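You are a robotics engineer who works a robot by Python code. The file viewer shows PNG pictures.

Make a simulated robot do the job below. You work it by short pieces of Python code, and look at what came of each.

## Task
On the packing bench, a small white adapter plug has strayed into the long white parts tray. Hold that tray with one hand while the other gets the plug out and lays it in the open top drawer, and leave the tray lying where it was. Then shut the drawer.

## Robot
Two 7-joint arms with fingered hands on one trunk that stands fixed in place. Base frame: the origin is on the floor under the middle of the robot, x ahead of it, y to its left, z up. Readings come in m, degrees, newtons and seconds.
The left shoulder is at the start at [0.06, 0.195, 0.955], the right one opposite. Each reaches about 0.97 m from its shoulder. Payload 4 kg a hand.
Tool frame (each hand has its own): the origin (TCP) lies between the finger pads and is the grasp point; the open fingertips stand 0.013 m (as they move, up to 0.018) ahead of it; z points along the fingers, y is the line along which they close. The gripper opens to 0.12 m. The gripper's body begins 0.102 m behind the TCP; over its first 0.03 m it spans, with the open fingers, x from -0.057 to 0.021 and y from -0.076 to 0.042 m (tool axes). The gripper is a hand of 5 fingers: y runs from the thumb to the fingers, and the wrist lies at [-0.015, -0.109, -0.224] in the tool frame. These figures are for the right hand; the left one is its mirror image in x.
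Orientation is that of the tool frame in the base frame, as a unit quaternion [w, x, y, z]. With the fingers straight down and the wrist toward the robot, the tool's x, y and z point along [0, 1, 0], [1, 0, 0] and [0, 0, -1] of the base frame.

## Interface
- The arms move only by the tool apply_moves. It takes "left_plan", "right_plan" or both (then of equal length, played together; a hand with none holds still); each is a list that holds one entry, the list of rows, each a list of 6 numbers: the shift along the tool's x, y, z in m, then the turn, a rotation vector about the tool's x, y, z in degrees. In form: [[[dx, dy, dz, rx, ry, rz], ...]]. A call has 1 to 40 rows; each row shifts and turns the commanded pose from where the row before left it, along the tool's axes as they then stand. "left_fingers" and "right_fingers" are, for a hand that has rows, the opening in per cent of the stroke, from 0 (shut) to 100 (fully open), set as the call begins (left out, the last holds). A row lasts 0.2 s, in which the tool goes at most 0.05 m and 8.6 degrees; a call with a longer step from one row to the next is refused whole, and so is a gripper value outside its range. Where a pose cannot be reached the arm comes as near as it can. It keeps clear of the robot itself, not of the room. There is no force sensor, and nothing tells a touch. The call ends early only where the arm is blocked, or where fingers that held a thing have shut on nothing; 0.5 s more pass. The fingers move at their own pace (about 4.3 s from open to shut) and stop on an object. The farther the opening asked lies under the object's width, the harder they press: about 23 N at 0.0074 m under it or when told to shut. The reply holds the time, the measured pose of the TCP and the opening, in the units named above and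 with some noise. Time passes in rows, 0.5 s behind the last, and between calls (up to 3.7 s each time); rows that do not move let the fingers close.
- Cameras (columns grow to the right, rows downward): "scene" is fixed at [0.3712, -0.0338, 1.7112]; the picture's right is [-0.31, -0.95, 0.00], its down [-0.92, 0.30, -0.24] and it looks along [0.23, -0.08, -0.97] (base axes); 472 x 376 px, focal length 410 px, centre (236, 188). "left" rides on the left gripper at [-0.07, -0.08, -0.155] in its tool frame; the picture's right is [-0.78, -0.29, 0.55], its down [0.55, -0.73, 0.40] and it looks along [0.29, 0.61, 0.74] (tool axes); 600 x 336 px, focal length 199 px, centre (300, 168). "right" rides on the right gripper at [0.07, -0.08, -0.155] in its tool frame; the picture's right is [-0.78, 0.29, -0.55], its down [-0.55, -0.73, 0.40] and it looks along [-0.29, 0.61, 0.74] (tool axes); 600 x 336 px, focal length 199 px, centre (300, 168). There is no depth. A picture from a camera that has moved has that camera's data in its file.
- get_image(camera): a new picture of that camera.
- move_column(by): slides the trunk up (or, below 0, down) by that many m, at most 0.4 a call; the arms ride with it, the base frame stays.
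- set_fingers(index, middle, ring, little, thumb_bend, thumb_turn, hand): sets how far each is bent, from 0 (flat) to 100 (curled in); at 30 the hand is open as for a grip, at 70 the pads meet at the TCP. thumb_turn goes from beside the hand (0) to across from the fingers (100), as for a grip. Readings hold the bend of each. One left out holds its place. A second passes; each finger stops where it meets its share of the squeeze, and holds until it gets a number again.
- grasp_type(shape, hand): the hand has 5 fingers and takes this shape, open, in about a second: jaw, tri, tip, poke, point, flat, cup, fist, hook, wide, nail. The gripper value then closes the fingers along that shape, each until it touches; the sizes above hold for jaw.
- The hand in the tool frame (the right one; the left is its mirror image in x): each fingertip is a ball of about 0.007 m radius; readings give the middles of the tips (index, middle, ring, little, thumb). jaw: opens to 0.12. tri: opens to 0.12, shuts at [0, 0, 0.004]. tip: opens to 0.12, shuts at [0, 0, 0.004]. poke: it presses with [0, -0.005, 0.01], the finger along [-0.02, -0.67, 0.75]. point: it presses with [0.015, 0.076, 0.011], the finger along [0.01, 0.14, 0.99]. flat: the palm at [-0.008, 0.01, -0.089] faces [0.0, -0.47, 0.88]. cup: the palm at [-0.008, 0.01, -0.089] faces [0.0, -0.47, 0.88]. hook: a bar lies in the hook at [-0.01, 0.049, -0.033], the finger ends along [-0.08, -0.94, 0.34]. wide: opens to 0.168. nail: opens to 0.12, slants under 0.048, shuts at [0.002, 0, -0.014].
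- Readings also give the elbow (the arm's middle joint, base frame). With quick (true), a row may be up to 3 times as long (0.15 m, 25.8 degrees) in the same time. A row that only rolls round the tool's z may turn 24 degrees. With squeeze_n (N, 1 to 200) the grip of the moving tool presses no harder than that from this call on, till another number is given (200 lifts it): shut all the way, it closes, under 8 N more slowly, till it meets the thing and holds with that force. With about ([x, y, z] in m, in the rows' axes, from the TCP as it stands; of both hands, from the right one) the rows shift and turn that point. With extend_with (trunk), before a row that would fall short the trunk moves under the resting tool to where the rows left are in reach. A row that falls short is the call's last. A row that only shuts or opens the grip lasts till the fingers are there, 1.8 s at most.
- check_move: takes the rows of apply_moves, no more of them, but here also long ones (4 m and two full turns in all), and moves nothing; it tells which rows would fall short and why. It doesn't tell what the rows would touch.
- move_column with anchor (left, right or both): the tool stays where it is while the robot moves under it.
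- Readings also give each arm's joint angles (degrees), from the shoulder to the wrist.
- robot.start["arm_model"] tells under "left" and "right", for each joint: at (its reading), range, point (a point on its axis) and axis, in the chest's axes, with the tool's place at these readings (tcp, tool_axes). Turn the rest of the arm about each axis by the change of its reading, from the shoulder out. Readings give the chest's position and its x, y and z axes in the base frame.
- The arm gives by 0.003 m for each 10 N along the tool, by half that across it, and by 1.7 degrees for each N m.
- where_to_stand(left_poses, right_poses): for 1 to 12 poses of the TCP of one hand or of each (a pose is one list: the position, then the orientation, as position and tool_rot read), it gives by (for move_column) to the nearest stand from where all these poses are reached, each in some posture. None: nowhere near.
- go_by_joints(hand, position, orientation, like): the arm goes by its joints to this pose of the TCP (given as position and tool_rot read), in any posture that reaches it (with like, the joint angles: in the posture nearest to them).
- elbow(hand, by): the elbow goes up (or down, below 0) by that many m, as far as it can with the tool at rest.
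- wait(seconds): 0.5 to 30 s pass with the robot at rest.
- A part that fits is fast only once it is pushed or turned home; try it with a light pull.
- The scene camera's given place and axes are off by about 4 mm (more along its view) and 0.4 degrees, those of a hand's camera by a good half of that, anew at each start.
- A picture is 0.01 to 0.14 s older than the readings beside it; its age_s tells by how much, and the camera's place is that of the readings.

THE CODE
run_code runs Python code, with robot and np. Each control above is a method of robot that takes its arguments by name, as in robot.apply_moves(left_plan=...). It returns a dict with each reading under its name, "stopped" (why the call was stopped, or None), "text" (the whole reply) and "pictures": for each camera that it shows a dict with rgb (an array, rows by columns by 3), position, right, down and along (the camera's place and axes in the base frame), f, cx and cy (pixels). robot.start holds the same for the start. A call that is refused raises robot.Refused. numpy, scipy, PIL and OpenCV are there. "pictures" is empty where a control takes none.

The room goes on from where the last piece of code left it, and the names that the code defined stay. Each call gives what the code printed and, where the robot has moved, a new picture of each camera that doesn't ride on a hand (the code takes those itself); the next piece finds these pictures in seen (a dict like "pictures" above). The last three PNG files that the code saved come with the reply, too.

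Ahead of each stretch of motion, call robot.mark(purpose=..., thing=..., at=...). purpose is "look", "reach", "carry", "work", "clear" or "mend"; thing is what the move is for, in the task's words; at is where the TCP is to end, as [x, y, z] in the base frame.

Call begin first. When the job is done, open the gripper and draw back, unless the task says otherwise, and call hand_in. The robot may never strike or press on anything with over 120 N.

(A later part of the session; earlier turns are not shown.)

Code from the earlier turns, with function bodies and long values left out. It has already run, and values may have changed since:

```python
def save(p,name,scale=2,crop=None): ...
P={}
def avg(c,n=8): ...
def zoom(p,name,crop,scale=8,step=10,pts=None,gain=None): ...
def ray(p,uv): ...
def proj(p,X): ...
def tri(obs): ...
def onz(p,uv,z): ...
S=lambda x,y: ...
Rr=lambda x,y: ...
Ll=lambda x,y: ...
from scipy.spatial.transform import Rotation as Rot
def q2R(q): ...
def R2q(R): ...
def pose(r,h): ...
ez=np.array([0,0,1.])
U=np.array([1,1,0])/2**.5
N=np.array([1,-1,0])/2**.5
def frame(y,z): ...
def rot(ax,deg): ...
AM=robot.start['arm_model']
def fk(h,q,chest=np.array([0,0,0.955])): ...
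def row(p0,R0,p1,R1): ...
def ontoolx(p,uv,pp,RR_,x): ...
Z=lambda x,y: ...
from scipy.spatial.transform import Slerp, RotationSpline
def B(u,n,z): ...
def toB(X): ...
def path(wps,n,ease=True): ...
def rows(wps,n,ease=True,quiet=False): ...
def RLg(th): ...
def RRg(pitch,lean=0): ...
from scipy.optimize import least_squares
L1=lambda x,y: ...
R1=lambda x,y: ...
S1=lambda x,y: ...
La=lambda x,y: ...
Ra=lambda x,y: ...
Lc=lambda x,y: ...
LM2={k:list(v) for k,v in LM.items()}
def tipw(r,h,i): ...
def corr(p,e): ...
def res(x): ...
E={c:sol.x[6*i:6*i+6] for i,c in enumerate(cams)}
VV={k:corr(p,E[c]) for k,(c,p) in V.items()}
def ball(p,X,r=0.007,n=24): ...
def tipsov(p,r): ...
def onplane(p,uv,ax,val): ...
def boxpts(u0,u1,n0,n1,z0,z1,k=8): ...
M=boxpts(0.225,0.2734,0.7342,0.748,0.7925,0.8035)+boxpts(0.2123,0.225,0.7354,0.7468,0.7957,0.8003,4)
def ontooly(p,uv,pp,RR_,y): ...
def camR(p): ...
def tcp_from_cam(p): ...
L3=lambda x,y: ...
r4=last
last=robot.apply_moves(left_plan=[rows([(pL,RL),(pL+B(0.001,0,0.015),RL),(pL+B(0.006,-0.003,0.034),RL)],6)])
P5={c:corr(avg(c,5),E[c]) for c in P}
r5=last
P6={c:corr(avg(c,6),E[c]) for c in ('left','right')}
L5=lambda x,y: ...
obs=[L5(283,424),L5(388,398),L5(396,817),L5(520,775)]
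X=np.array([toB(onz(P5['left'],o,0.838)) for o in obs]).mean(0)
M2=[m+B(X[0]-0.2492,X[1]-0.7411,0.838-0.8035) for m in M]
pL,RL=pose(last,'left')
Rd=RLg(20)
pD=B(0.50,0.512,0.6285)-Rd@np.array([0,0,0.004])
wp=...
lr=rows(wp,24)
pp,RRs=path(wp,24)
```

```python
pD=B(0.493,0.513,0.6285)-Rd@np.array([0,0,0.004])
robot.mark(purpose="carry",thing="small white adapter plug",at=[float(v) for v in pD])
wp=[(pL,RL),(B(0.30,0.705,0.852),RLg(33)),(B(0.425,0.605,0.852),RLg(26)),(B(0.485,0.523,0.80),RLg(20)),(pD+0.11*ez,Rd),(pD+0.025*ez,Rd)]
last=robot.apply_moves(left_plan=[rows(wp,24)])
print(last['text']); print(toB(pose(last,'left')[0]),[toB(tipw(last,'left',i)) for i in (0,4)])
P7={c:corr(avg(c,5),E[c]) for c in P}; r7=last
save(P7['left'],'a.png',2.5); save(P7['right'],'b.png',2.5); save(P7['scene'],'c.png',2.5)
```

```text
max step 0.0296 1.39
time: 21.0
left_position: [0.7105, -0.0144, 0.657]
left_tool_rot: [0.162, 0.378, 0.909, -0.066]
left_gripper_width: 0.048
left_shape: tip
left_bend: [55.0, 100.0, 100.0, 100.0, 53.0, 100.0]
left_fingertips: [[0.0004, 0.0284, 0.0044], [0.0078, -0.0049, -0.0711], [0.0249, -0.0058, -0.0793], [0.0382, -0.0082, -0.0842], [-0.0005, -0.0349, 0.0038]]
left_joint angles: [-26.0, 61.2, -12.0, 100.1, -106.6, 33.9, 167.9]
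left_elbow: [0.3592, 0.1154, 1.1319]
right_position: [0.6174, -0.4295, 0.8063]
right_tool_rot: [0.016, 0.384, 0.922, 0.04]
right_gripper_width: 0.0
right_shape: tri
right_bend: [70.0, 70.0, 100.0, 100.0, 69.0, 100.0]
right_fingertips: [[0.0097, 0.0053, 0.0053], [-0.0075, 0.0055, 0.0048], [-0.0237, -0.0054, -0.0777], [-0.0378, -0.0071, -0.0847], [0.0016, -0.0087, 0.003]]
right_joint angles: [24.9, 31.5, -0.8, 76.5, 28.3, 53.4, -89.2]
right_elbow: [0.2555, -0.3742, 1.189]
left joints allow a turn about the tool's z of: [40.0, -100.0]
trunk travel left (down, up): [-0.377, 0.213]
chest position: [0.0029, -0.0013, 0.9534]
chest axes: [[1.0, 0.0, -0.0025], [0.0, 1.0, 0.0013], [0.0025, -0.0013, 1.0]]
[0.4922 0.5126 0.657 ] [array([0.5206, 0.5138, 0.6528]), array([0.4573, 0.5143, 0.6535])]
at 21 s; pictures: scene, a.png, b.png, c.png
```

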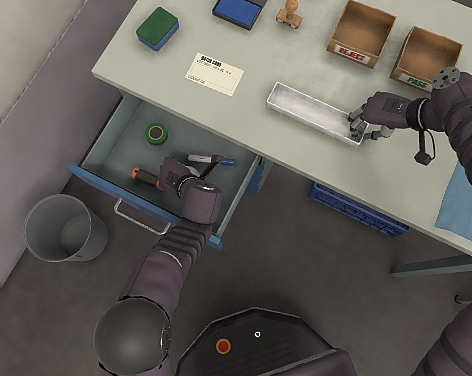

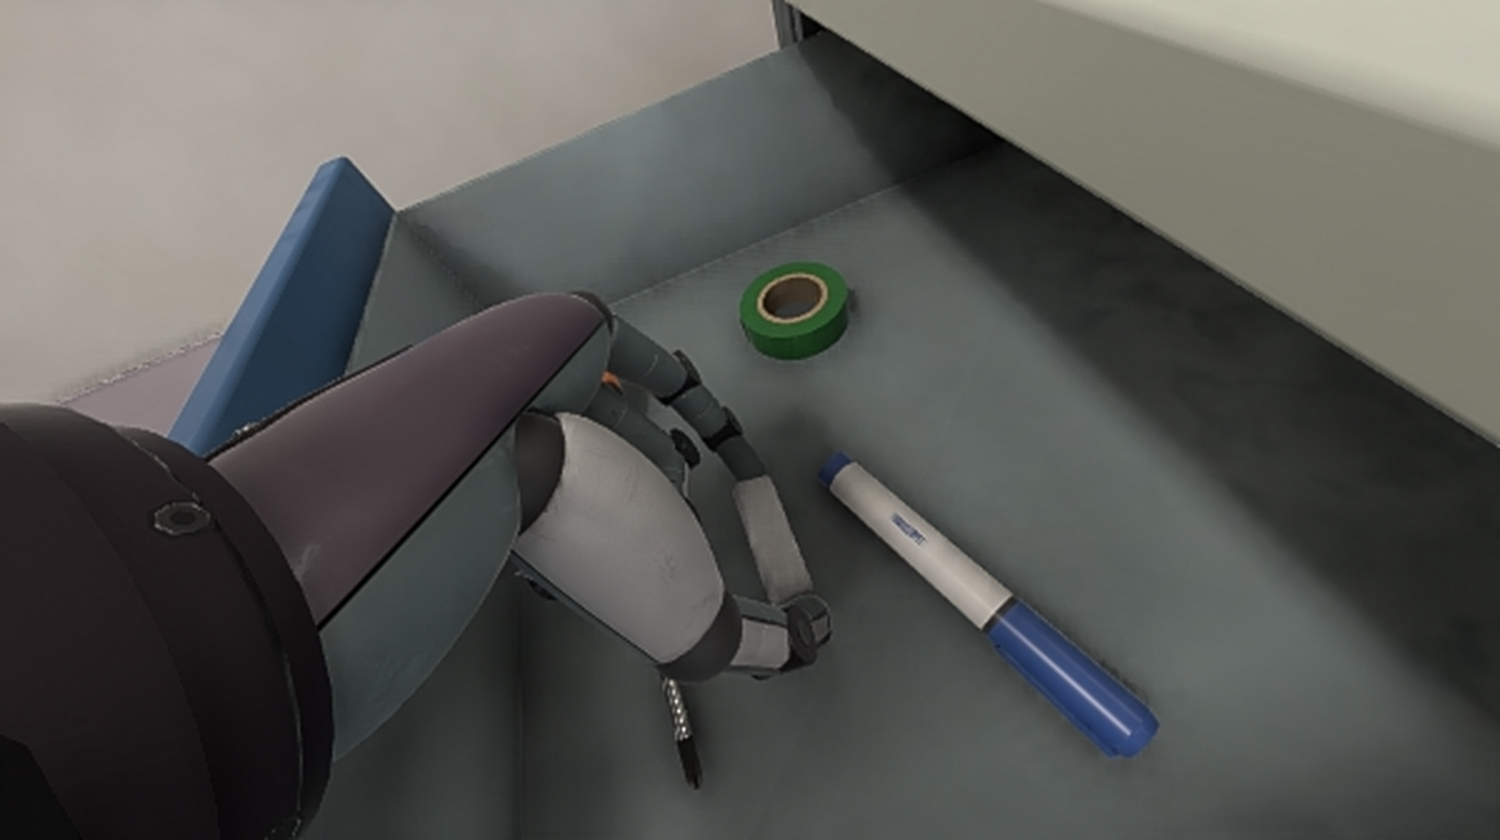

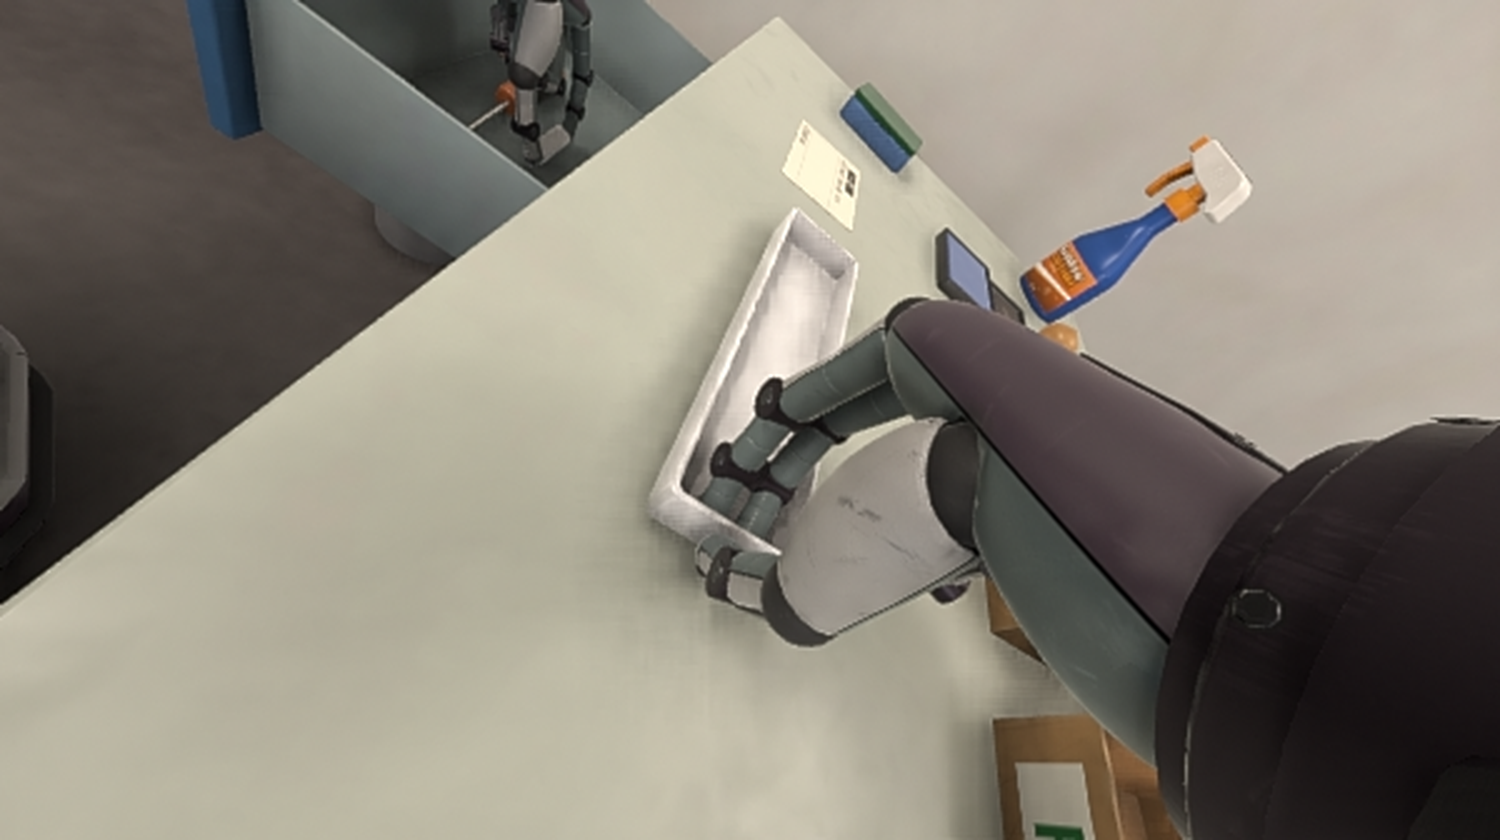

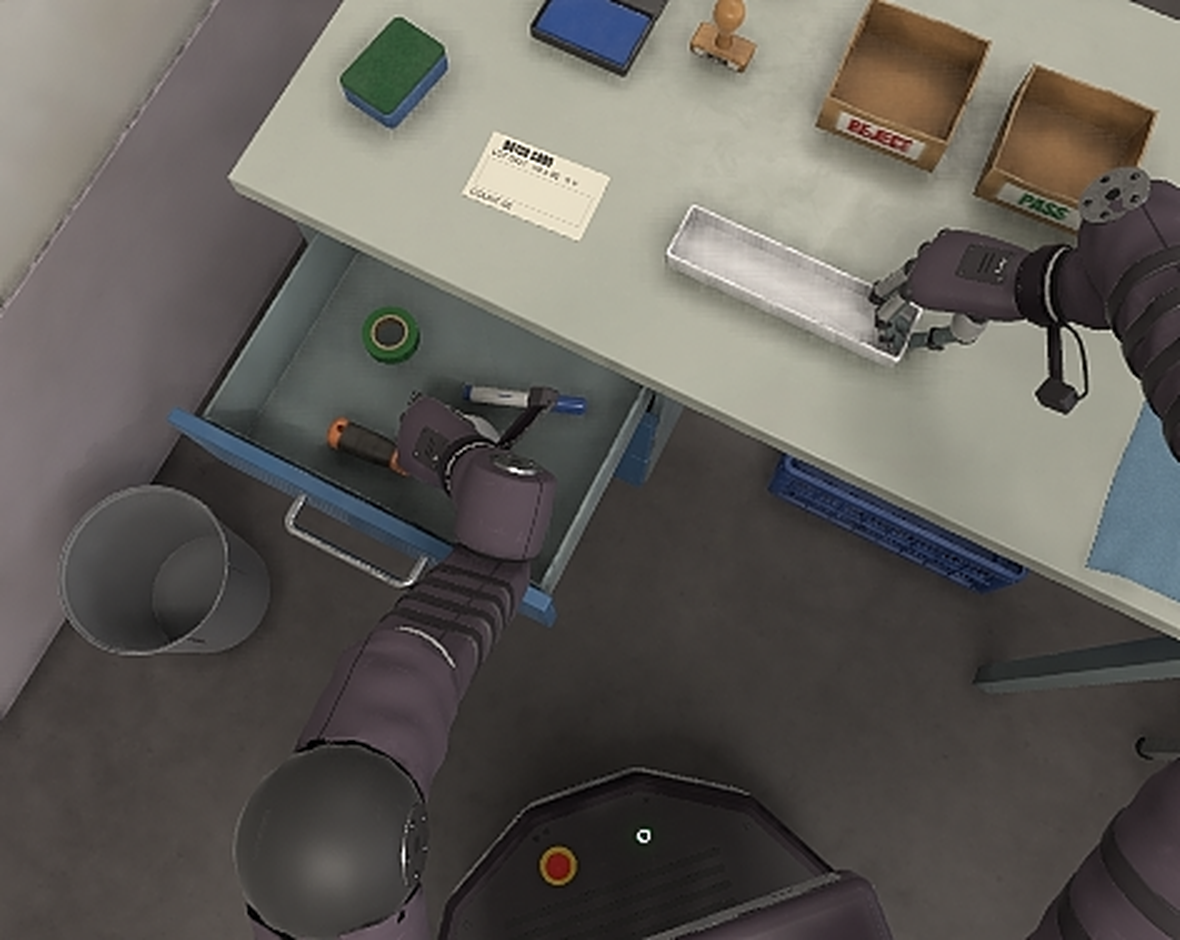

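```python
for k,uv in [('tape',(793,297)),('sd_tip',(696,787)),('marker_mid',(1000,614))]:
    X,e=tri([(P7['left'],np.array(uv)/2.5)]+[(VV[v],u_) for v,u_ in LM2[k]]); print(k,toB(X),e)
for uv in [(700,266),(880,191)]: print(onplane(P7['left'],np.array(uv)/2.5,U,0.7205))
for uv in [(520,700),(521,800)]: print(onplane(P7['left'],np.array(uv)/2.5,N,0.388))
a,b=onz(P7['left'],np.array([1014,597])/2.5,0.626),onz(P7['left'],np.array([984,629])/2.5,0.626); print('marker dia',np.linalg.norm(a-b))
a,b=onz(P7['left'],np.array([741,308])/2.5,0.633),onz(P7['left'],np.array([848,292])/2.5,0.633); print('tape dia',np.linalg.norm(a-b))
print(onplane(P7['left'],np.array([797,359])/2.5,U,0.6323-np.linalg.norm(a-b)/2),onplane(P7['left'],np.array([798,337])/2.5,U,0.6323-np.linalg.norm(a-b)/2))
zoom(P7['right'],'a.png',(185,15,260,80),14,10,gain=(0,200))
```

```text
tape [0.6324 0.5722 0.6332] [[-0.6, 0.5], [0.1, -0.1], [0.2, -0.1], [-0.0, -0.1]]
sd_tip [0.4292 0.4577 0.6239] [[-0.1, -1.1], [-0.2, 0.1], [-0.1, 0.2], [0.4, -0.3]]
marker_mid [0.443  0.5784 0.6262] [[-2.0, -0.6], [0.3, -0.1], [0.1, 0.2], [0.1, -0.2]]
[0.7205 0.5313 0.6171]
[0.7205 0.6706 0.6168]
[0.4817 0.388  0.6179]
[0.4464 0.388  0.618 ]
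marker dia 0.016435184489657133
tape dia 0.06274362162832661
[0.6009 0.5607 0.6177] [0.6009 0.5642 0.6337]
at 21 s; pictures: a.png
```

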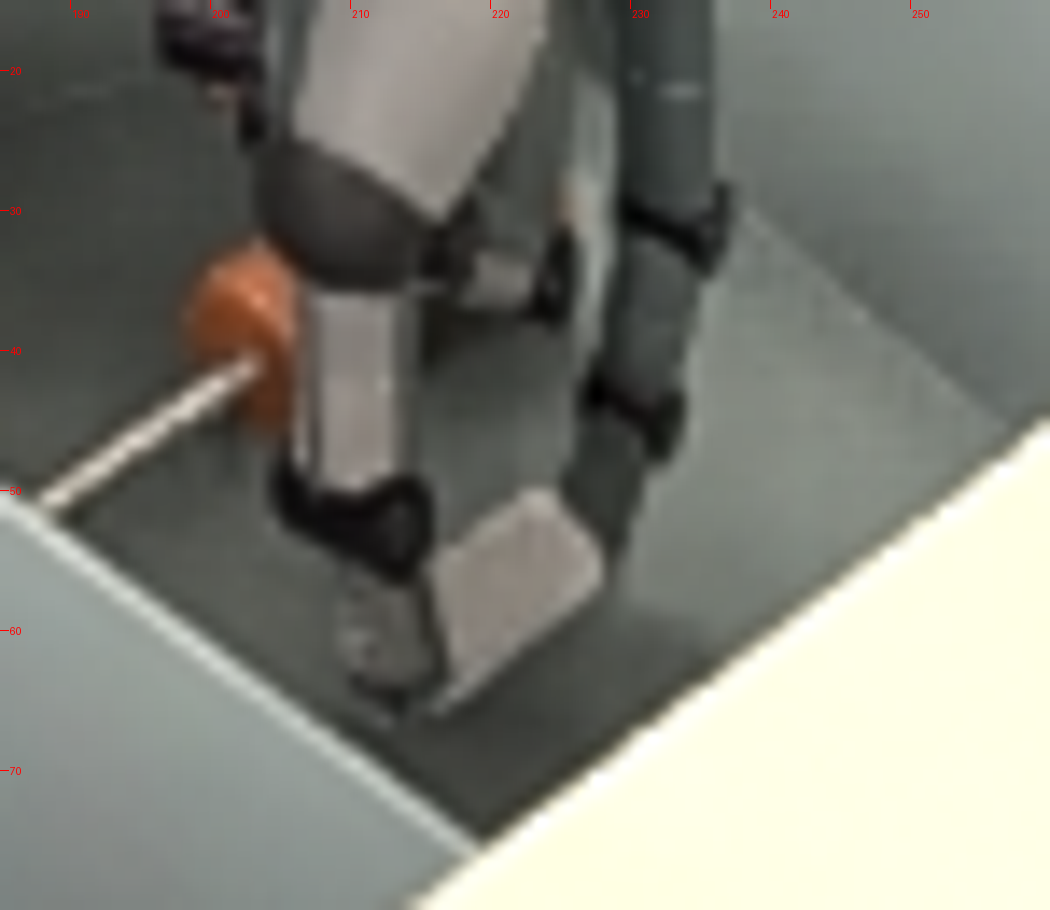

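```python
pL,RL=pose(last,'left')
robot.mark(purpose="carry",thing="small white adapter plug",at=[float(v) for v in pL-0.022*ez])
last=robot.apply_moves(left_plan=[rows([(pL,RL),(pL-0.022*ez,RL)],4)])
print(last['stopped'],last['left_gripper_width'],toB(pose(last,'left')[0]),[toB(tipw(last,'left',i)) for i in (0,4)])
Pa=corr(avg('left',4),E['left'])
robot.mark(purpose="clear",thing="small white adapter plug",at=[float(v) for v in B(0.495,0.50,0.79)])
last=robot.apply_moves(left_plan=[[[0]*6]],left_fingers=66)
print(last['text'])
P8={c:corr(avg(c,4),E[c]) for c in P}; r8=last
zoom(Pa,'a.png',(240,140,400,320),6,20,gain=(0,180)); zoom(P8['left'],'b.png',(240,140,400,320),6,20,gain=(0,180))
```

```text
max step 0.0068 0.0
None 0.0481 [0.4925 0.5129 0.6349] [array([0.5209, 0.5141, 0.6307]), array([0.4576, 0.5146, 0.6314])]
time: 23.7
left_position: [0.7115, -0.0144, 0.6339]
left_tool_rot: [0.162, 0.378, 0.909, -0.066]
left_gripper_width: 0.0802
left_shape: tip
left_bend: [44.0, 93.0, 95.0, 96.0, 43.0, 99.0]
left_fingertips: [[0.001, 0.0455, 0.0053], [0.0083, -0.0068, -0.0559], [0.0229, -0.011, -0.0661], [0.0372, -0.0114, -0.074], [0.0001, -0.0478, 0.004]]
left_joint angles: [-24.9, 63.9, -11.9, 98.8, -109.2, 34.0, 170.5]
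left_elbow: [0.3647, 0.1108, 1.1161]
right_position: [0.6174, -0.4295, 0.8063]
right_tool_rot: [0.016, 0.383, 0.923, 0.039]
right_gripper_width: 0.0
right_shape: tri
right_bend: [70.0, 70.0, 100.0, 100.0, 69.0, 100.0]
right_fingertips: [[0.0097, 0.0053, 0.0053], [-0.0075, 0.0055, 0.0048], [-0.0237, -0.0054, -0.0777], [-0.0378, -0.0071, -0.0847], [0.0016, -0.0087, 0.003]]
right_joint angles: [24.9, 31.5, -0.8, 76.5, 28.3, 53.4, -89.2]
right_elbow: [0.2555, -0.3742, 1.189]
left joints allow a turn about the tool's z of: [40.0, -100.0]
trunk travel left (down, up): [-0.377, 0.213]
chest position: [0.0029, -0.0013, 0.9534]
chest axes: [[1.0, 0.0, -0.0025], [0.0, 1.0, 0.0013], [0.0025, -0.0013, 1.0]]
at 24 s; pictures: scene, a.png, b.png
```

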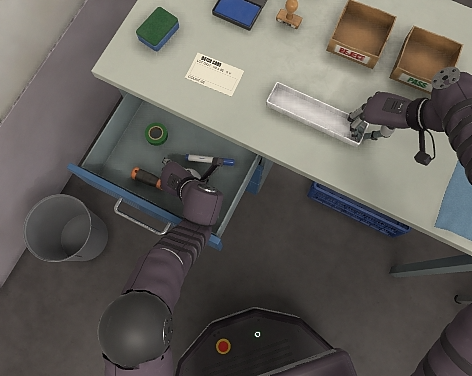

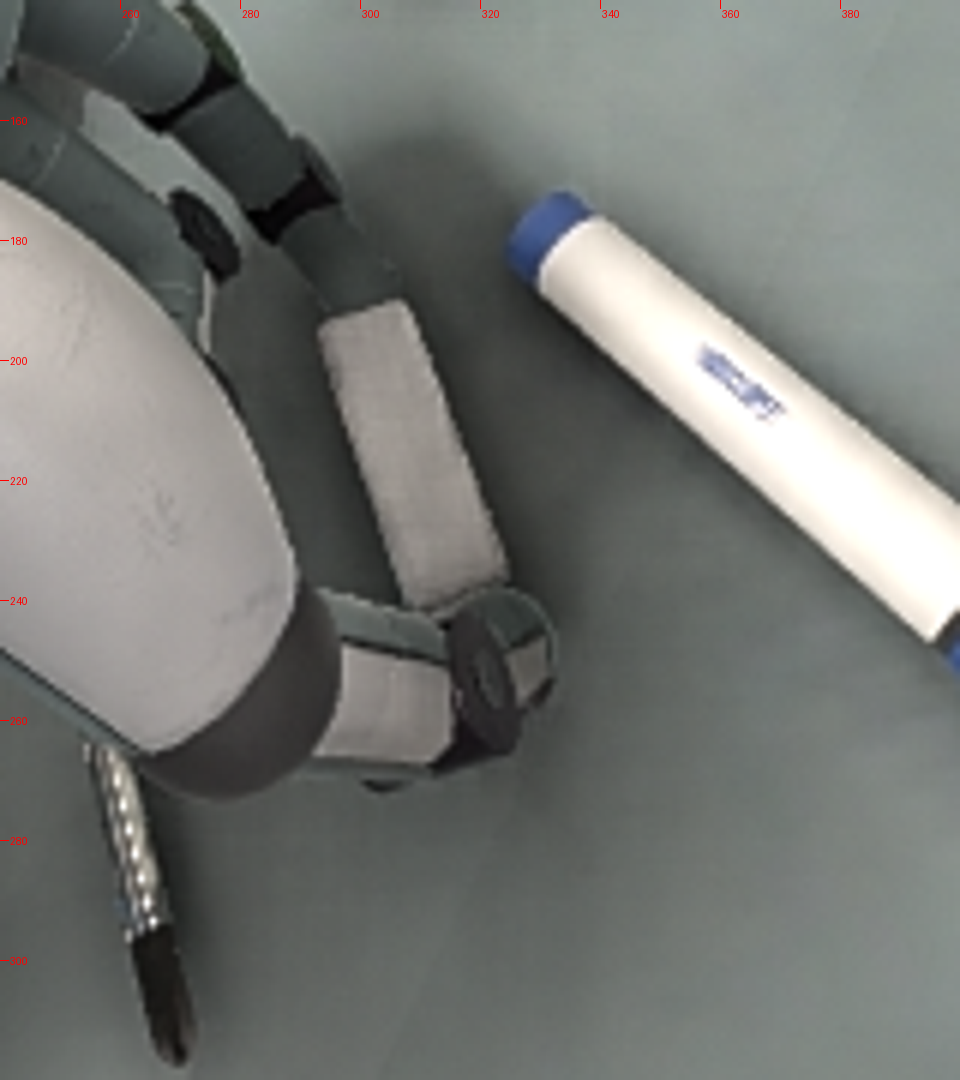

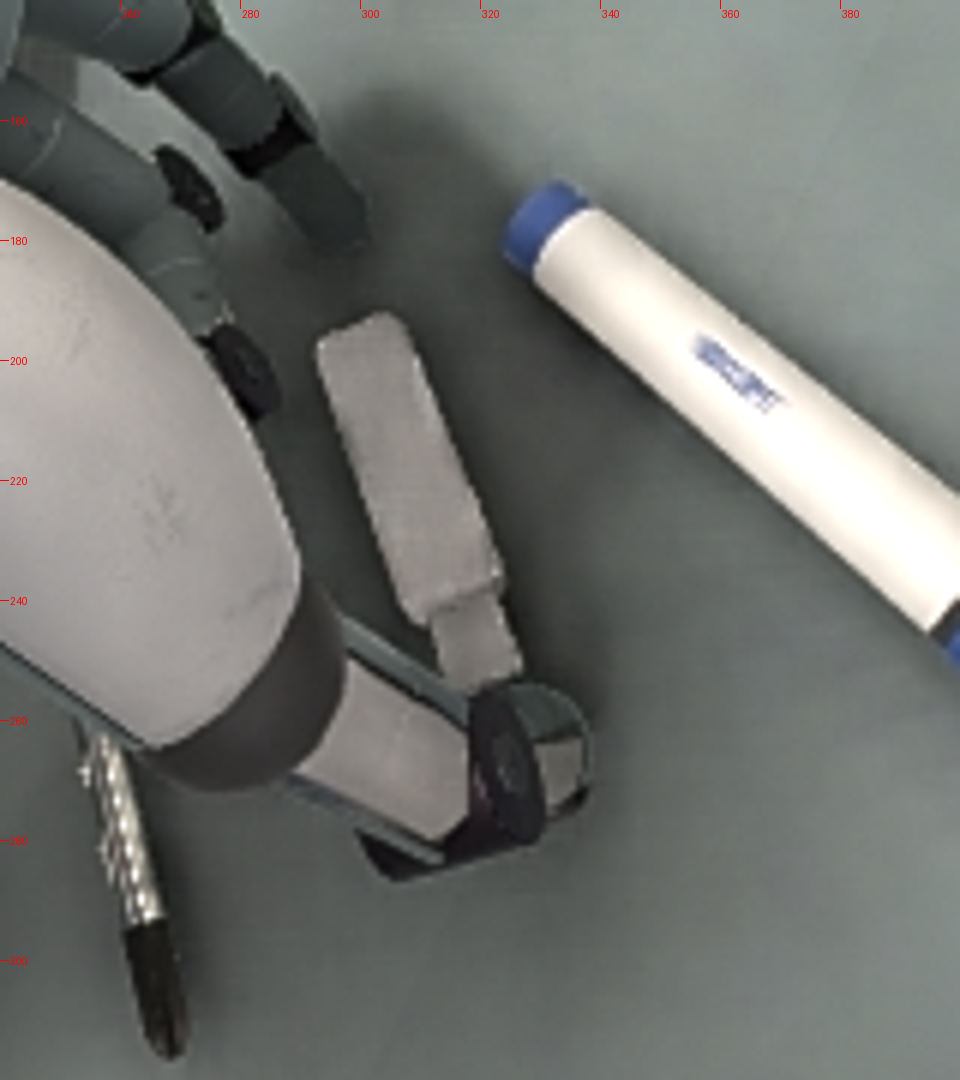

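```python
zoom(VV['scene'],'a.png',(235,140,285,205),16,5,gain=(0,160))
zoom(VV['right'],'b.png',(180,155,250,225),15,5,gain=(0,130))
zoom(P7['left'],'c.png',(295,0,345,35),20,5,gain=(0,140))
```

```text
at 24 s; pictures: a.png, b.png, c.png
```

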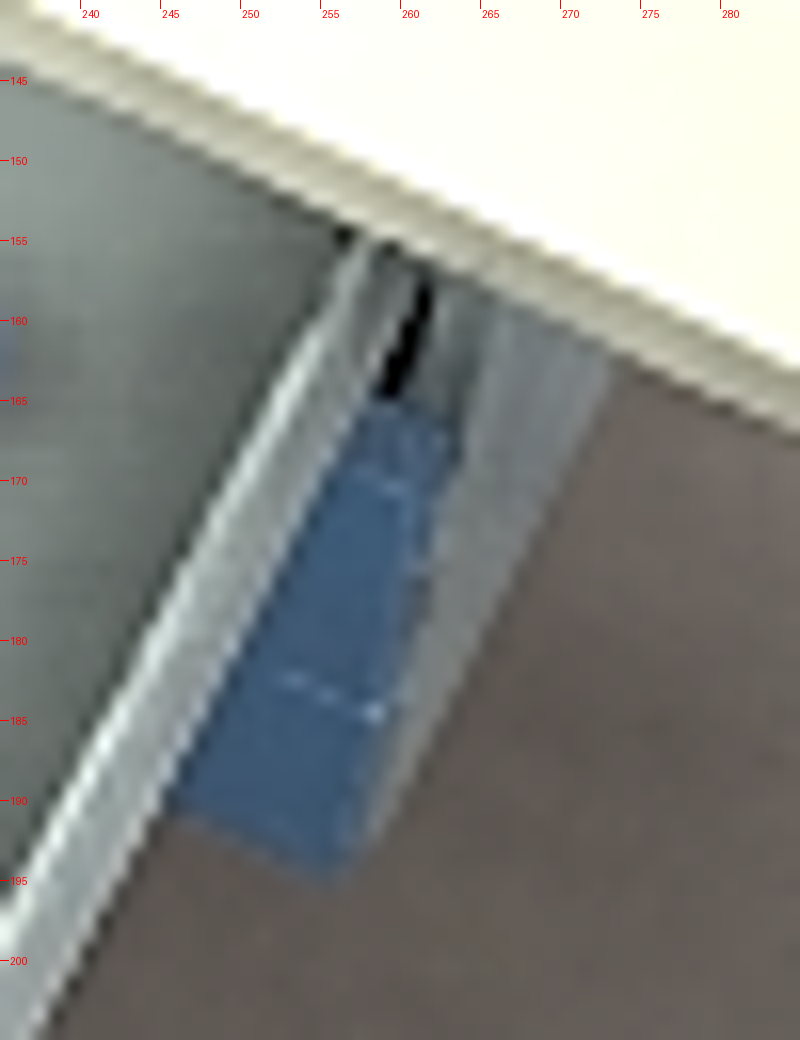

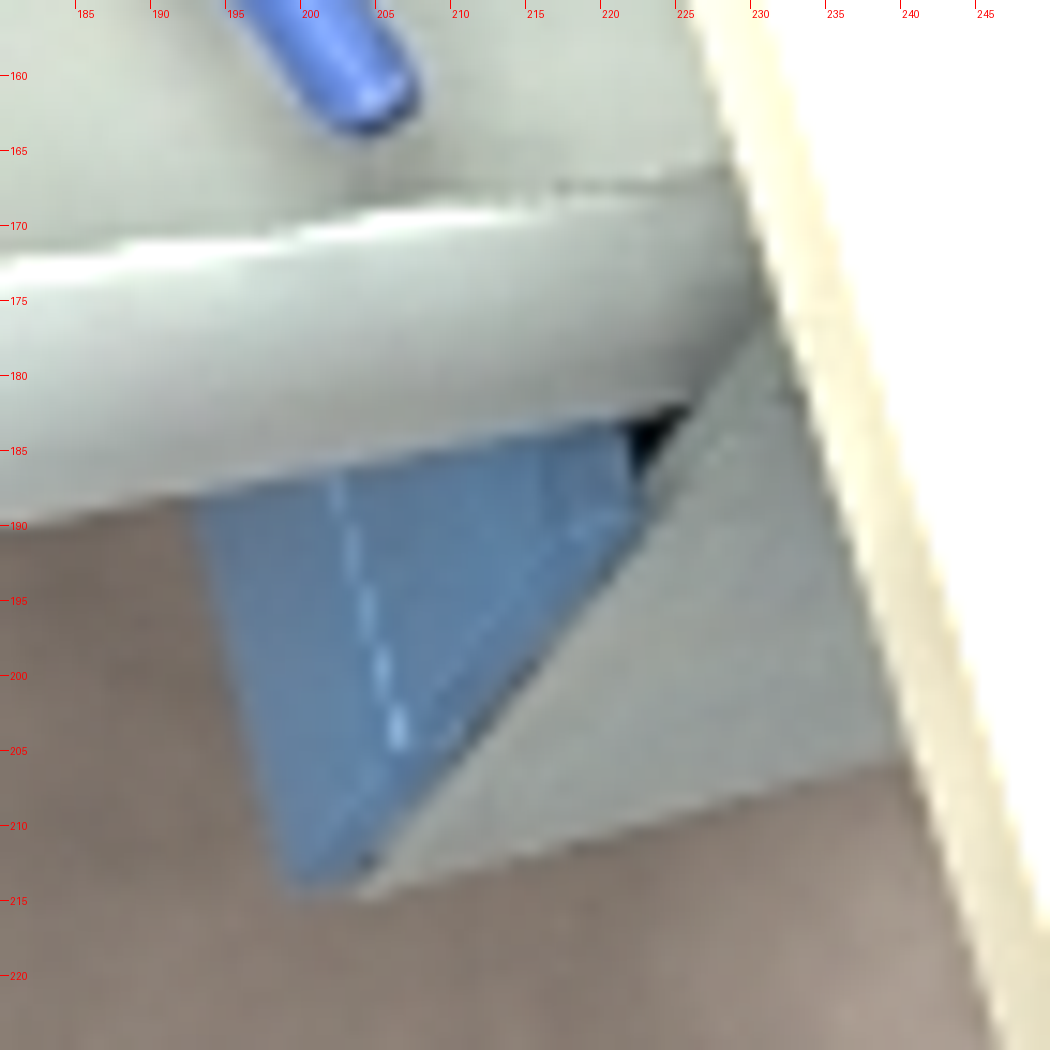

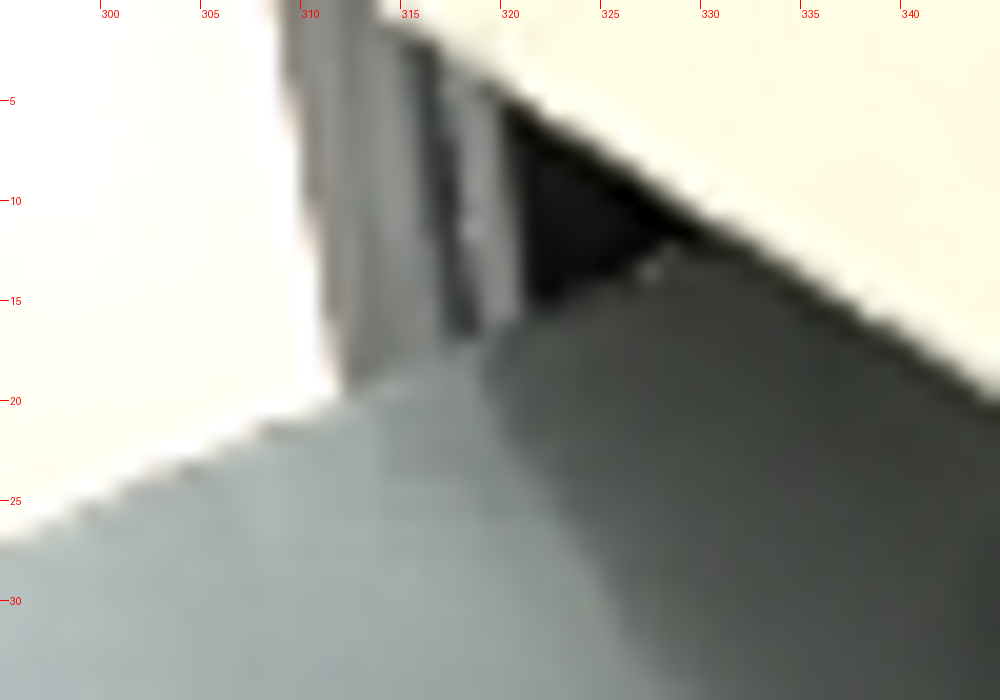

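```python
Sa=lambda x,y:(VV['scene'],np.array((235+x/16,140+y/16))); Rb=lambda x,y:(VV['right'],np.array((180+x/15,155+y/15)))
for a,b in [(Sa(410,492),Rb(555,532)),(Sa(378,713),Rb(402,748)),(Sa(335,890),Rb(288,900))]:
    X,e=tri([a,b]); print(toB(X),e,onplane(*b,U,0.324))
pL,RL=pose(last,'left'); pR,RR=pose(last,'right')
def RLp(th,roll):  # roll: turn about tool z so that the fingers' side goes up
    return RLg(th)@rot([0,0,1],roll)
for roll in (0,20,35):
    Rp=RLp(68,roll); print(roll,[toB(Rp[:,i]) for i in range(3)])
    p0=B(0.532,0.335,0.728); p1=B(0.532,0.612,0.728)
    wp=[(pL,RL),(pL+B(0,-0.003,0.06),RLp(22,roll*0.1)),(B(0.505,0.465,0.785),RLp(33,roll*0.4)),(B(0.52,0.37,0.80),RLp(52,roll*0.8)),(B(0.529,0.325,0.77),RLp(64,roll)),(p0,Rp)]
    lr=rows(wp,16)+rows([(p0,Rp),(p1,Rp)],20)
    print(robot.check_move(left_plan=[lr])['text'].split('\n')[0], toB(p0+Rp@[0.015,-0.109,-0.224]))
```

```text
[0.3252 0.6159 0.5889] [[-0.1, 0.3], [0.3, -0.1]] [0.324  0.6138 0.5931]
[0.3219 0.6149 0.4436] [[-0.0, 0.2], [0.1, -0.1]] [0.324  0.6169 0.4332]
[0.3237 0.6177 0.2762] [[-0.0, 0.0], [0.0, -0.0]] [0.324  0.618  0.2744]
0 [array([ 0.    , -0.3746, -0.9272]), array([1., 0., 0.]), array([ 0.    ,  0.9272, -0.3746])]
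max step 0.0334 5.48
max step 0.0183 0.0
left hand would fall short: row 11, 12, 13, 14, 15, 16 (row 11: joint 5, 7 at its end (1 is at the shoulder); short by 0.008 m and 2.0 degrees; another posture of the arm reaches the last pose; with extend_with the robot looks for a place from which the rows are in reach) [0.423  0.1217 0.798 ]
20 [array([ 0.342 , -0.352 , -0.8713]), array([0.9397, 0.1281, 0.3171]), array([-0.    ,  0.9272, -0.3746])]
max step 0.0339 5.66
max step 0.0183 0.0
left hand would fall short: row 10, 11, 12, 13, 14, 15, 16 (row 10: joint 5, 7 at its end (1 is at the shoulder); short by 0.02 m and 5.0 degrees; another posture of the arm reaches the last pose; with extend_with the robot looks for a place from which the rows are in reach) [0.4347 0.1081 0.7643]
35 [array([ 0.5736, -0.3069, -0.7595]), array([0.8192, 0.2149, 0.5318]), array([ 0.    ,  0.9272, -0.3746])]
max step 0.0356 6.01
max step 0.0183 0.0
left hand would fall short: row 9, 10, 11, 12, 13, 14, 15, 16 (row 9: joint 5, 7 at its end (1 is at the shoulder); short by 0.019 m and 5.0 degrees; another posture of the arm reaches the last pose; with extend_with the robot looks for a place from which the rows are in reach) [0.4513 0.0993 0.7426]
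at 24 s; pictures: scene
```

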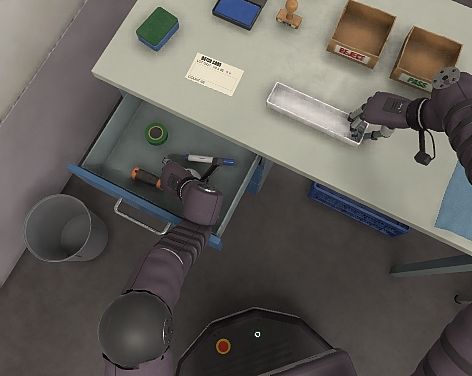

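```python
for nm,uv,xs in [('PIP',(785/2.5,408/2.5),(0.010,0.012)),('DIP',(736/2.5,468/2.5),(0.009,0.011))]:
    print(nm,[ontoolx(P7['right'],uv,pR,RR,x)[0] for x in xs])
lo,hi=np.array(AM['left']['range']).T
def ik(h,p,R,q0,chest=np.array([0.003,-0.001,0.953])):
    def f(q):
        a,b,_=fk(h,q,chest); return np.r_[(a-p)*1000,Rot.from_matrix(b@R.T).as_rotvec()*300,(q-q0)*0.03]
    s=least_squares(f,np.clip(q0,lo+0.1,hi-0.1),bounds=(lo,hi)); return s.x,np.linalg.norm(s.fun[:6])
def Rpush(phi,yaw):
    f=N*np.cos(np.radians(yaw))+U*np.sin(np.radians(yaw)); a=np.radians(phi)
    return frame(f*np.cos(a)+ez*np.sin(a),f*np.sin(a)-ez*np.cos(a))
def sl(R0,R1,t): return Slerp([0,1],Rot.from_matrix([R0,R1]))(t).as_matrix()
for phi,yaw in [(45,0),(45,20),(35,0),(35,20),(25,0)]:
    Rp=Rpush(phi,yaw)
    p0=B(0.525,0.29,0.662); p1=B(0.525,0.57,0.662)
    wp=[(pL,RL),(pL+B(0,-0.003,0.05),sl(RL,Rpush(0,0),0.1)),(B(0.505,0.465,0.785),sl(RL,Rpush(0,0),0.65)),(B(0.515,0.36,0.80),Rpush(8,yaw*0.7)),(B(0.522,0.29,0.755),Rpush(phi*0.55,yaw)),(p0,Rp)]
    lr=rows(wp,20)+rows([(p0,Rp),(p1,Rp)],20,quiet=True)
    print(phi,yaw,robot.check_move(left_plan=[lr])['text'].split('\n')[0], toB(p0+Rp@[0.015,-0.109,-0.224]))
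    if (phi,yaw) in [(45,0),(35,20)]:
        q=np.array(last['left_joint angles'])
        for p,R in list(zip(*path(wp,20)))+list(zip(*path([(p0,Rp),(p1,Rp)],5))):
            q,e=ik('left',p,R,q); print('  ',q.round(0),e.round(1),toB(fk('left',q)[2][3]).round(2))
```

```text
PIP [array([ 0.01  ,  0.0399, -0.0311]), array([ 0.012 ,  0.036 , -0.0353])]
DIP [array([ 0.009 ,  0.0232, -0.0047]), array([ 0.011 ,  0.0198, -0.0097])]
max step 0.0426 8.47
45 0 every row is in reach [0.54   0.0545 0.7433]
   [ -25.   64.  -12.   99. -109.   34.  170.] 0.0 [0.34 0.18 1.12]
   [ -25.   62.  -12.  100. -110.   33.  168.] 0.0 [0.34 0.17 1.13]
   [ -26.   58.  -13.  102. -111.   31.  164.] 0.0 [0.34 0.16 1.15]
   [ -26.   55.  -13.  103. -114.   29.  161.] 0.0 [0.34 0.15 1.16]
   [ -25.   53.  -14.  105. -117.   26.  158.] 0.0 [0.34 0.13 1.17]
   [ -24.   50.  -14.  105. -121.   22.  154.] 0.0 [0.34 0.12 1.18]
   [ -23.   47.  -14.  106. -126.   18.  149.] 0.0 [0.35 0.11 1.19]
   [ -21.   44.  -14.  106. -131.   13.  145.] 0.0 [0.36 0.09 1.2 ]
   [ -19.   42.  -13.  106. -136.    8.  140.] 0.0 [0.36 0.07 1.21]
   [ -15.   40.  -11.  105. -141.    3.  135.] 0.0 [0.37 0.06 1.21]
   [  -7.   38.   -4.  105. -148.    0.  129.] 0.0 [0.39 0.03 1.21]
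   [   5.   36.    7.  107. -154.   -2.  122.] 0.0 [ 0.42 -0.    1.2 ]
   [  18.   34.   18.  110. -160.   -5.  115.] 0.0 [ 0.44 -0.05  1.19]
   [  29.   33.   27.  112. -163.   -9.  106.] 0.0 [ 0.45 -0.08  1.18]
   [  50.   37.   45.  119. -164.   -5.   95.] 0.0 [ 0.47 -0.15  1.15]
   [  69.   49.   58.  125. -164.    1.   80.] 0.0 [ 0.49 -0.22  1.07]
   [  77.   62.   61.  127. -164.    3.   68.] 0.0 [ 0.49 -0.26  0.99]
   [  81.   73.   62.  126. -164.    3.   57.] 0.0 [ 0.48 -0.28  0.92]
   [  85.   82.   61.  124. -164.    1.   49.] 0.0 [ 0.46 -0.29  0.87]
   [  87.   88.   60.  121. -164.   -3.   42.] 0.0 [ 0.45 -0.29  0.83]
   [  88.   92.   59.  119. -164.   -6.   38.] 0.0 [ 0.43 -0.29  0.8 ]
   [  88.   92.   59.  119. -164.   -6.   38.] 0.0 [ 0.43 -0.29  0.8 ]
   [  83.   96.   60.  116. -164.   -3.   38.] 0.0 [ 0.45 -0.26  0.79]
   [  74.  101.   63.  110. -163.    1.   38.] 0.0 [ 0.46 -0.2   0.77]
   [  63.  105.   66.  100. -163.    4.   38.] 0.0 [ 0.47 -0.13  0.76]
   [  52.  108.   69.   90. -161.    4.   38.] 0.0 [ 0.47 -0.06  0.76]
   [  46.  110.   71.   83. -160.    3.   37.] 0.0 [ 0.47 -0.02  0.76]
max step 0.0522 7.67
45 20 left hand would fall short: row 20, 21, 22, 23, 24, 25, 26, 27, 28, 29, 30, 31, 32, 33, 34, 35, 36, 37, 38, 39, 40 (row 20: joint 2, 5 at its end (1 is at the shoulder); short by 0.014 m and 3.0 degrees; another posture of the arm reaches the last pose; with extend_with the robot looks for a place from which the rows are in reach) [0.4586 0.0636 0.7433]
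max step 0.0443 8.03
35 0 every row is in reach [0.54   0.0722 0.783 ]
max step 0.0474 7.16
35 20 left hand would fall short: row 25, 27, 30, 33, 38 (row 25: joint 2, 5 at its end (1 is at the shoulder); short by 0.015 m and 1.0 degrees; another posture of the arm reaches the last pose; with extend_with the robot looks for a place from which the rows are in reach) [0.4646 0.0802 0.783 ]
   [ -25.   64.  -12.   99. -109.   34.  170.] 0.0 [0.34 0.18 1.12]
   [ -25.   62.  -12.  100. -110.   33.  168.] 0.0 [0.34 0.17 1.13]
   [ -26.   59.  -13.  101. -111.   31.  165.] 0.0 [0.34 0.16 1.14]
   [ -26.   56.  -13.  103. -113.   29.  162.] 0.0 [0.34 0.15 1.15]
   [ -25.   54.  -14.  104. -116.   27.  159.] 0.0 [0.34 0.14 1.16]
   [ -25.   51.  -14.  105. -119.   24.  156.] 0.0 [0.34 0.13 1.18]
   [ -24.   49.  -14.  105. -123.   21.  152.] 0.0 [0.35 0.12 1.18]
   [ -23.   47.  -14.  106. -127.   17.  149.] 0.0 [0.35 0.1  1.19]
   [ -21.   44.  -14.  106. -132.   13.  145.] 0.0 [0.36 0.09 1.2 ]
   [ -19.   42.  -13.  105. -136.    8.  141.] 0.0 [0.36 0.08 1.2 ]
   [ -16.   40.  -11.  105. -141.    4.  136.] 0.0 [0.37 0.06 1.21]
   [ -11.   38.   -7.  105. -146.    1.  132.] 0.0 [0.39 0.04 1.21]
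   [   2.   34.    4.  110. -155.    2.  127.] 0.0 [ 0.41 -0.01  1.21]
   [  19.   30.   18.  116. -164.    2.  122.] 0.0 [ 0.43 -0.06  1.21]
   [  40.   31.   36.  123. -164.    8.  113.] 0.0 [ 0.45 -0.12  1.19]
   [  61.   41.   53.  131. -164.   20.  100.] 0.0 [ 0.48 -0.19  1.12]
   [  72.   57.   61.  135. -164.   31.   85.] 0.0 [ 0.5  -0.24  1.03]
   [  79.   78.   66.  136. -164.   38.   65.] 0.0 [ 0.49 -0.26  0.89]
   [  86.   97.   68.  135. -164.   41.   46.] 0.0 [ 0.44 -0.27  0.78]
   [  91.  110.   68.  134. -164.   40.   32.] 0.0 [ 0.39 -0.26  0.72]
   [  95.  116.   67.  133. -164.   37.   25.] 0.0 [ 0.35 -0.25  0.69]
   [  95.  116.   67.  133. -164.   37.   25.] 0.0 [ 0.35 -0.25  0.69]
   [  88.  118.   70.  128. -164.   39.   26.] 6.4 [ 0.37 -0.22  0.69]
   [  75.  118.   74.  120. -164.   40.   30.] 17.6 [ 0.41 -0.16  0.69]
   [  61.  118.   78.  108. -164.   39.   34.] 25.4 [ 0.43 -0.09  0.71]
   [  49.  118.   81.   97. -164.   38.   36.] 28.8 [ 0.44 -0.03  0.72]
   [  42.  118.   84.   89. -164.   36.   37.] 29.3 [0.44 0.01 0.74]
max step 0.0443 8.03
25 0 every row is in reach [0.54   0.0965 0.8189]
at 24 s; pictures: scene
```

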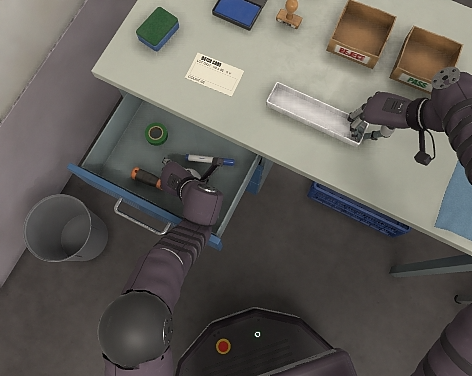

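```python
chest=np.array([0.003,-0.001,0.953])
q0,_=ik('left',pL,RL,np.array(last['left_joint angles']))
HP=np.array([[0,0.045,0.005],[0,0.007,0.005],[0,-0.047,0.008],[0,-0.01,0.008],[0,0.06,-0.035],[0.045,0.025,-0.047],[0.045,0,-0.048],[0.05,-0.05,-0.14],[0.05,0.03,-0.09],[-0.016,0.03,-0.09],[0,-0.04,-0.05],[0,-0.06,-0.11],[-0.075,-0.09,-0.165],[0.015,-0.109,-0.224]])
HR=np.array([0.007,0.007,0.008,0.008,0.009,0.008,0.008,0.012,0.012,0.012,0.012,0.018,0.022,0.065])
def boxd(X,lo_,hi_): return np.linalg.norm(np.maximum(0,np.maximum(np.array(lo_)-X,X-np.array(hi_))),axis=-1)
OB={'front':((0.324,0.3637,0.602),(0.742,0.388,0.753)),'handle':((0.455,0.324,0.69),(0.606,0.364,0.70)),'bench':((-1,0.602,0.76),(0.80,1.3,0.789)),'side':((0.335,0.38,0.61),(0.343,0.7,0.73))}
def clr(p,R):
    X=np.array([toB(p+R@h) for h in HP]); return {k:round(float((boxd(X,*b)-HR).min()),3) for k,b in OB.items()}
phi=36
Rp=Rpush(phi,0)
cpt=np.array([-0.003,0.030,-0.020])   # middle of the index finger's middle link, hand shut
p0=B(0.53,0.324-0.008-0.018,0.695)-Rp@cpt; p1=p0+(0.018+0.252)*N
print(toB(p0),toB(p1),[toB(p0+Rp@np.array(v)) for v in ([0,0.038,-0.033],[0,0.021,-0.008],[0,0.006,0.004])])
qT,e=ik('left',p0,Rp,np.array([40,60,10,118,-70,-60,0.])); print(qT,e)
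pts=[pL,pL+B(0,-0.004,0.055),B(0.503,0.468,0.775),B(0.516,0.365,0.795),B(0.527,0.288,0.755),p0]
n=22
pp,_=path([(p,RL) for p in pts],n)
sarc=np.r_[0,np.cumsum(np.linalg.norm(np.diff(pp,axis=0),axis=1))]; sarc/=sarc[-1]
Rs=[];q=q0
for p,s in zip(pp,sarc):
    ql=q0+(qT-q0)*s; Rn=sl(RL,Rp,s**1.3)
    def f(q):
        a,b,_=fk('left',q,chest); return np.r_[(a-p)*1000,(q-ql)*np.array([.01,.01,.03,.01,.06,.02,.02]),Rot.from_matrix(b@Rn.T).as_rotvec()*4]
    q=least_squares(f,np.clip(q,lo+.1,hi-.1),bounds=(lo,hi)).x; R=fk('left',q,chest)[1]; Rs.append(R)
    print(q.round(0),toB(p).round(3),clr(p,R))
Rs[0]=RL;Rs[-1]=Rp
Rs=[Rot.from_matrix(R).as_matrix() for R in Rs]
lr=[row(pp[i],Rs[i],pp[i+1],Rs[i+1]) for i in range(n)]
print(np.array(lr)[:,3:].round(1))
print(robot.check_move(left_plan=[lr+rows([(p0,Rp),(p1,Rp)],18)])['text'].split('\n')[0])
```

```text
[0.533  0.2855 0.6612] [0.533  0.5555 0.6612] [array([0.533 , 0.2968, 0.7102]), array([0.533 , 0.2978, 0.68  ]), array([0.533 , 0.2927, 0.6615])]
[ 32.7586  45.0606   8.788  127.1896 -68.8116 -50.6222 -10.2042] 0.007358837199936585
[ -25.   64.  -12.   99. -109.   34.  170.] [0.493 0.513 0.634] {'front': 0.018, 'handle': 0.059, 'bench': 0.058, 'side': 0.051}
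[ -25.   63.  -12.   99. -108.   34.  168.] [0.493 0.513 0.643] {'front': 0.018, 'handle': 0.061, 'bench': 0.061, 'side': 0.06}
[ -25.   61.  -11.  100. -107.   34.  166.] [0.493 0.513 0.655] {'front': 0.022, 'handle': 0.064, 'bench': 0.067, 'side': 0.073}
[ -25.   59.  -11.  101. -106.   33.  163.] [0.493 0.511 0.67 ] {'front': 0.031, 'handle': 0.071, 'bench': 0.077, 'side': 0.083}
[ -26.   57.  -11.  102. -105.   33.  159.] [0.493 0.51  0.687] {'front': 0.037, 'handle': 0.081, 'bench': 0.089, 'side': 0.092}
[ -26.   54.  -10.  103. -103.   32.  154.] [0.493 0.506 0.706] {'front': 0.042, 'handle': 0.086, 'bench': 0.091, 'side': 0.096}
[ -26.   51.  -10.  105. -101.   30.  147.] [0.495 0.498 0.73 ] {'front': 0.048, 'handle': 0.093, 'bench': 0.092, 'side': 0.098}
[ -25.   46.  -10.  107. -100.   28.  140.] [0.498 0.487 0.753] {'front': 0.05, 'handle': 0.104, 'bench': 0.095, 'side': 0.103}
[-23.  43.  -9. 108. -98.  26. 133.] [0.502 0.474 0.771] {'front': 0.055, 'handle': 0.107, 'bench': 0.105, 'side': 0.111}
[-21.  40.  -8. 110. -97.  23. 126.] [0.505 0.457 0.78 ] {'front': 0.047, 'handle': 0.097, 'bench': 0.119, 'side': 0.118}
[-18.  36.  -7. 113. -94.  17. 115.] [0.508 0.433 0.787] {'front': 0.028, 'handle': 0.086, 'bench': 0.138, 'side': 0.126}
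[-12.  32.  -5. 116. -90.   9. 101.] [0.511 0.404 0.792] {'front': 0.026, 'handle': 0.081, 'bench': 0.159, 'side': 0.135}
[ -5.  28.  -3. 119. -84.  -2.  84.] [0.515 0.376 0.795] {'front': 0.027, 'handle': 0.08, 'bench': 0.181, 'side': 0.148}
[  3.  26.  -1. 122. -79. -13.  66.] [0.518 0.35  0.793] {'front': 0.03, 'handle': 0.076, 'bench': 0.205, 'side': 0.163}
[ 12.  26.   2. 127. -73. -26.  47.] [0.521 0.321 0.784] {'front': 0.03, 'handle': 0.067, 'bench': 0.232, 'side': 0.181}
[ 19.  27.   4. 130. -70. -36.  32.] [0.525 0.298 0.77 ] {'front': 0.031, 'handle': 0.059, 'bench': 0.256, 'side': 0.191}
[ 24.  29.   6. 131. -69. -40.  24.] [0.527 0.288 0.755] {'front': 0.032, 'handle': 0.052, 'bench': 0.266, 'side': 0.197}
[ 26.  32.   7. 131. -69. -43.  17.] [0.529 0.287 0.739] {'front': 0.029, 'handle': 0.041, 'bench': 0.267, 'side': 0.197}
[ 29.  35.   8. 130. -69. -46.  10.] [0.53  0.286 0.721] {'front': 0.03, 'handle': 0.029, 'bench': 0.269, 'side': 0.195}
[ 31.  38.   9. 129. -69. -48.   3.] [0.531 0.286 0.703] {'front': 0.031, 'handle': 0.017, 'bench': 0.272, 'side': 0.194}
[ 32.  41.   9. 129. -69. -49.  -2.] [0.532 0.286 0.687] {'front': 0.032, 'handle': 0.001, 'bench': 0.275, 'side': 0.193}
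[ 32.  43.   9. 128. -69. -50.  -7.] [0.533 0.286 0.672] {'front': 0.032, 'handle': -0.007, 'bench': 0.278, 'side': 0.192}
[ 33.  45.   9. 127. -69. -51. -10.] [0.533 0.285 0.661] {'front': 0.032, 'handle': -0.001, 'bench': 0.281, 'side': 0.191}
[[ 0.2  0.2  0.5]
 [ 0.2  0.5  1. ]
 [ 0.3  0.6  1.5]
 [ 0.4  0.7  1.9]
 [ 0.7  0.9  2.5]
 [ 1.1  1.2  3.4]
 [ 1.6  1.1  4.1]
 [ 1.8  0.8  4. ]
 [ 2.2  0.7  3.7]
 [ 3.3  0.2  5.8]
 [ 3.4 -1.5  8.6]
 [ 1.1 -3.4 10.5]
 [-2.6 -3.5 10.3]
 [-6.4 -1.9 10.3]
 [-6.   0.9  6.9]
 [-3.2  1.3  3.7]
 [-2.2  1.3  3.1]
 [-2.   1.7  3.3]
 [-1.5  2.   3.1]
 [-0.9  1.9  2.9]
 [-0.4  1.7  2.5]
 [-0.2  1.3  1.9]]
max step 0.0198 0.0
every row is in reach
at 24 s; pictures: scene
```

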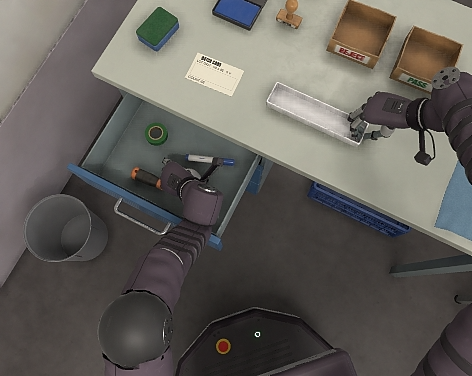

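```python
p0=B(0.53,0.324-0.009-0.020,0.695)-Rp@cpt
pts=[pL,pL+B(0,-0.004,0.055),B(0.503,0.468,0.775),B(0.516,0.365,0.795),B(0.527,0.286,0.755),p0]
pp,_=path([(p,RL) for p in pts],60,ease=False)
sarc=np.r_[0,np.cumsum(np.linalg.norm(np.diff(pp,axis=0),axis=1))]; sarc/=sarc[-1]
Rs=[];q=q0
for p,s in zip(pp,sarc):
    ql=q0+(qT-q0)*s; Rn=sl(RL,Rp,s**1.3)
    def f(q):
        a,b,_=fk('left',q,chest); return np.r_[(a-p)*1000,(q-ql)*np.array([.01,.01,.03,.01,.06,.02,.02]),Rot.from_matrix(b@Rn.T).as_rotvec()*4]
    q=least_squares(f,np.clip(q,lo+.1,hi-.1),bounds=(lo,hi)).x; Rs.append(Rot.from_matrix(fk('left',q,chest)[1]).as_matrix())
Rs[0]=RL;Rs[-1]=Rp
W=list(zip(pp,Rs)); k=7; print(toB(pp[k]))
l1=rows(W[:k+1],4); l2=rows(W[k:],19)
pRe=B(0.14,0.60,0.93)
rr2=rows([(pR,RR),(pR+B(0,-0.004,0.045),RR),(pRe,RR)],12)+[[0]*6]*7
print(robot.check_move(left_plan=[l1+l2+rows([(p0,Rp),(p0+0.275*N,Rp)],16)],right_plan=[[[0]*6]*4+rr2+[[0]*6]*16])['text'].split('\n')[0])
pc=dict(P7['right']); pc['position']=pc['position']+pRe-pR
print([proj(pc,B(0.324,0.616,z)) for z in (0.75,0.6,0.45)])
```

```text
[0.4929 0.5097 0.6853]
max step 0.016 1.81
max step 0.0282 7.47
max step 0.0236 0.0
max step 0.0227 0.0
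every row is in reach
[array([275.9896, 169.7879]), array([249.1148, 194.5358]), array([230.8234, 211.3795])]
at 24 s; pictures: scene
```

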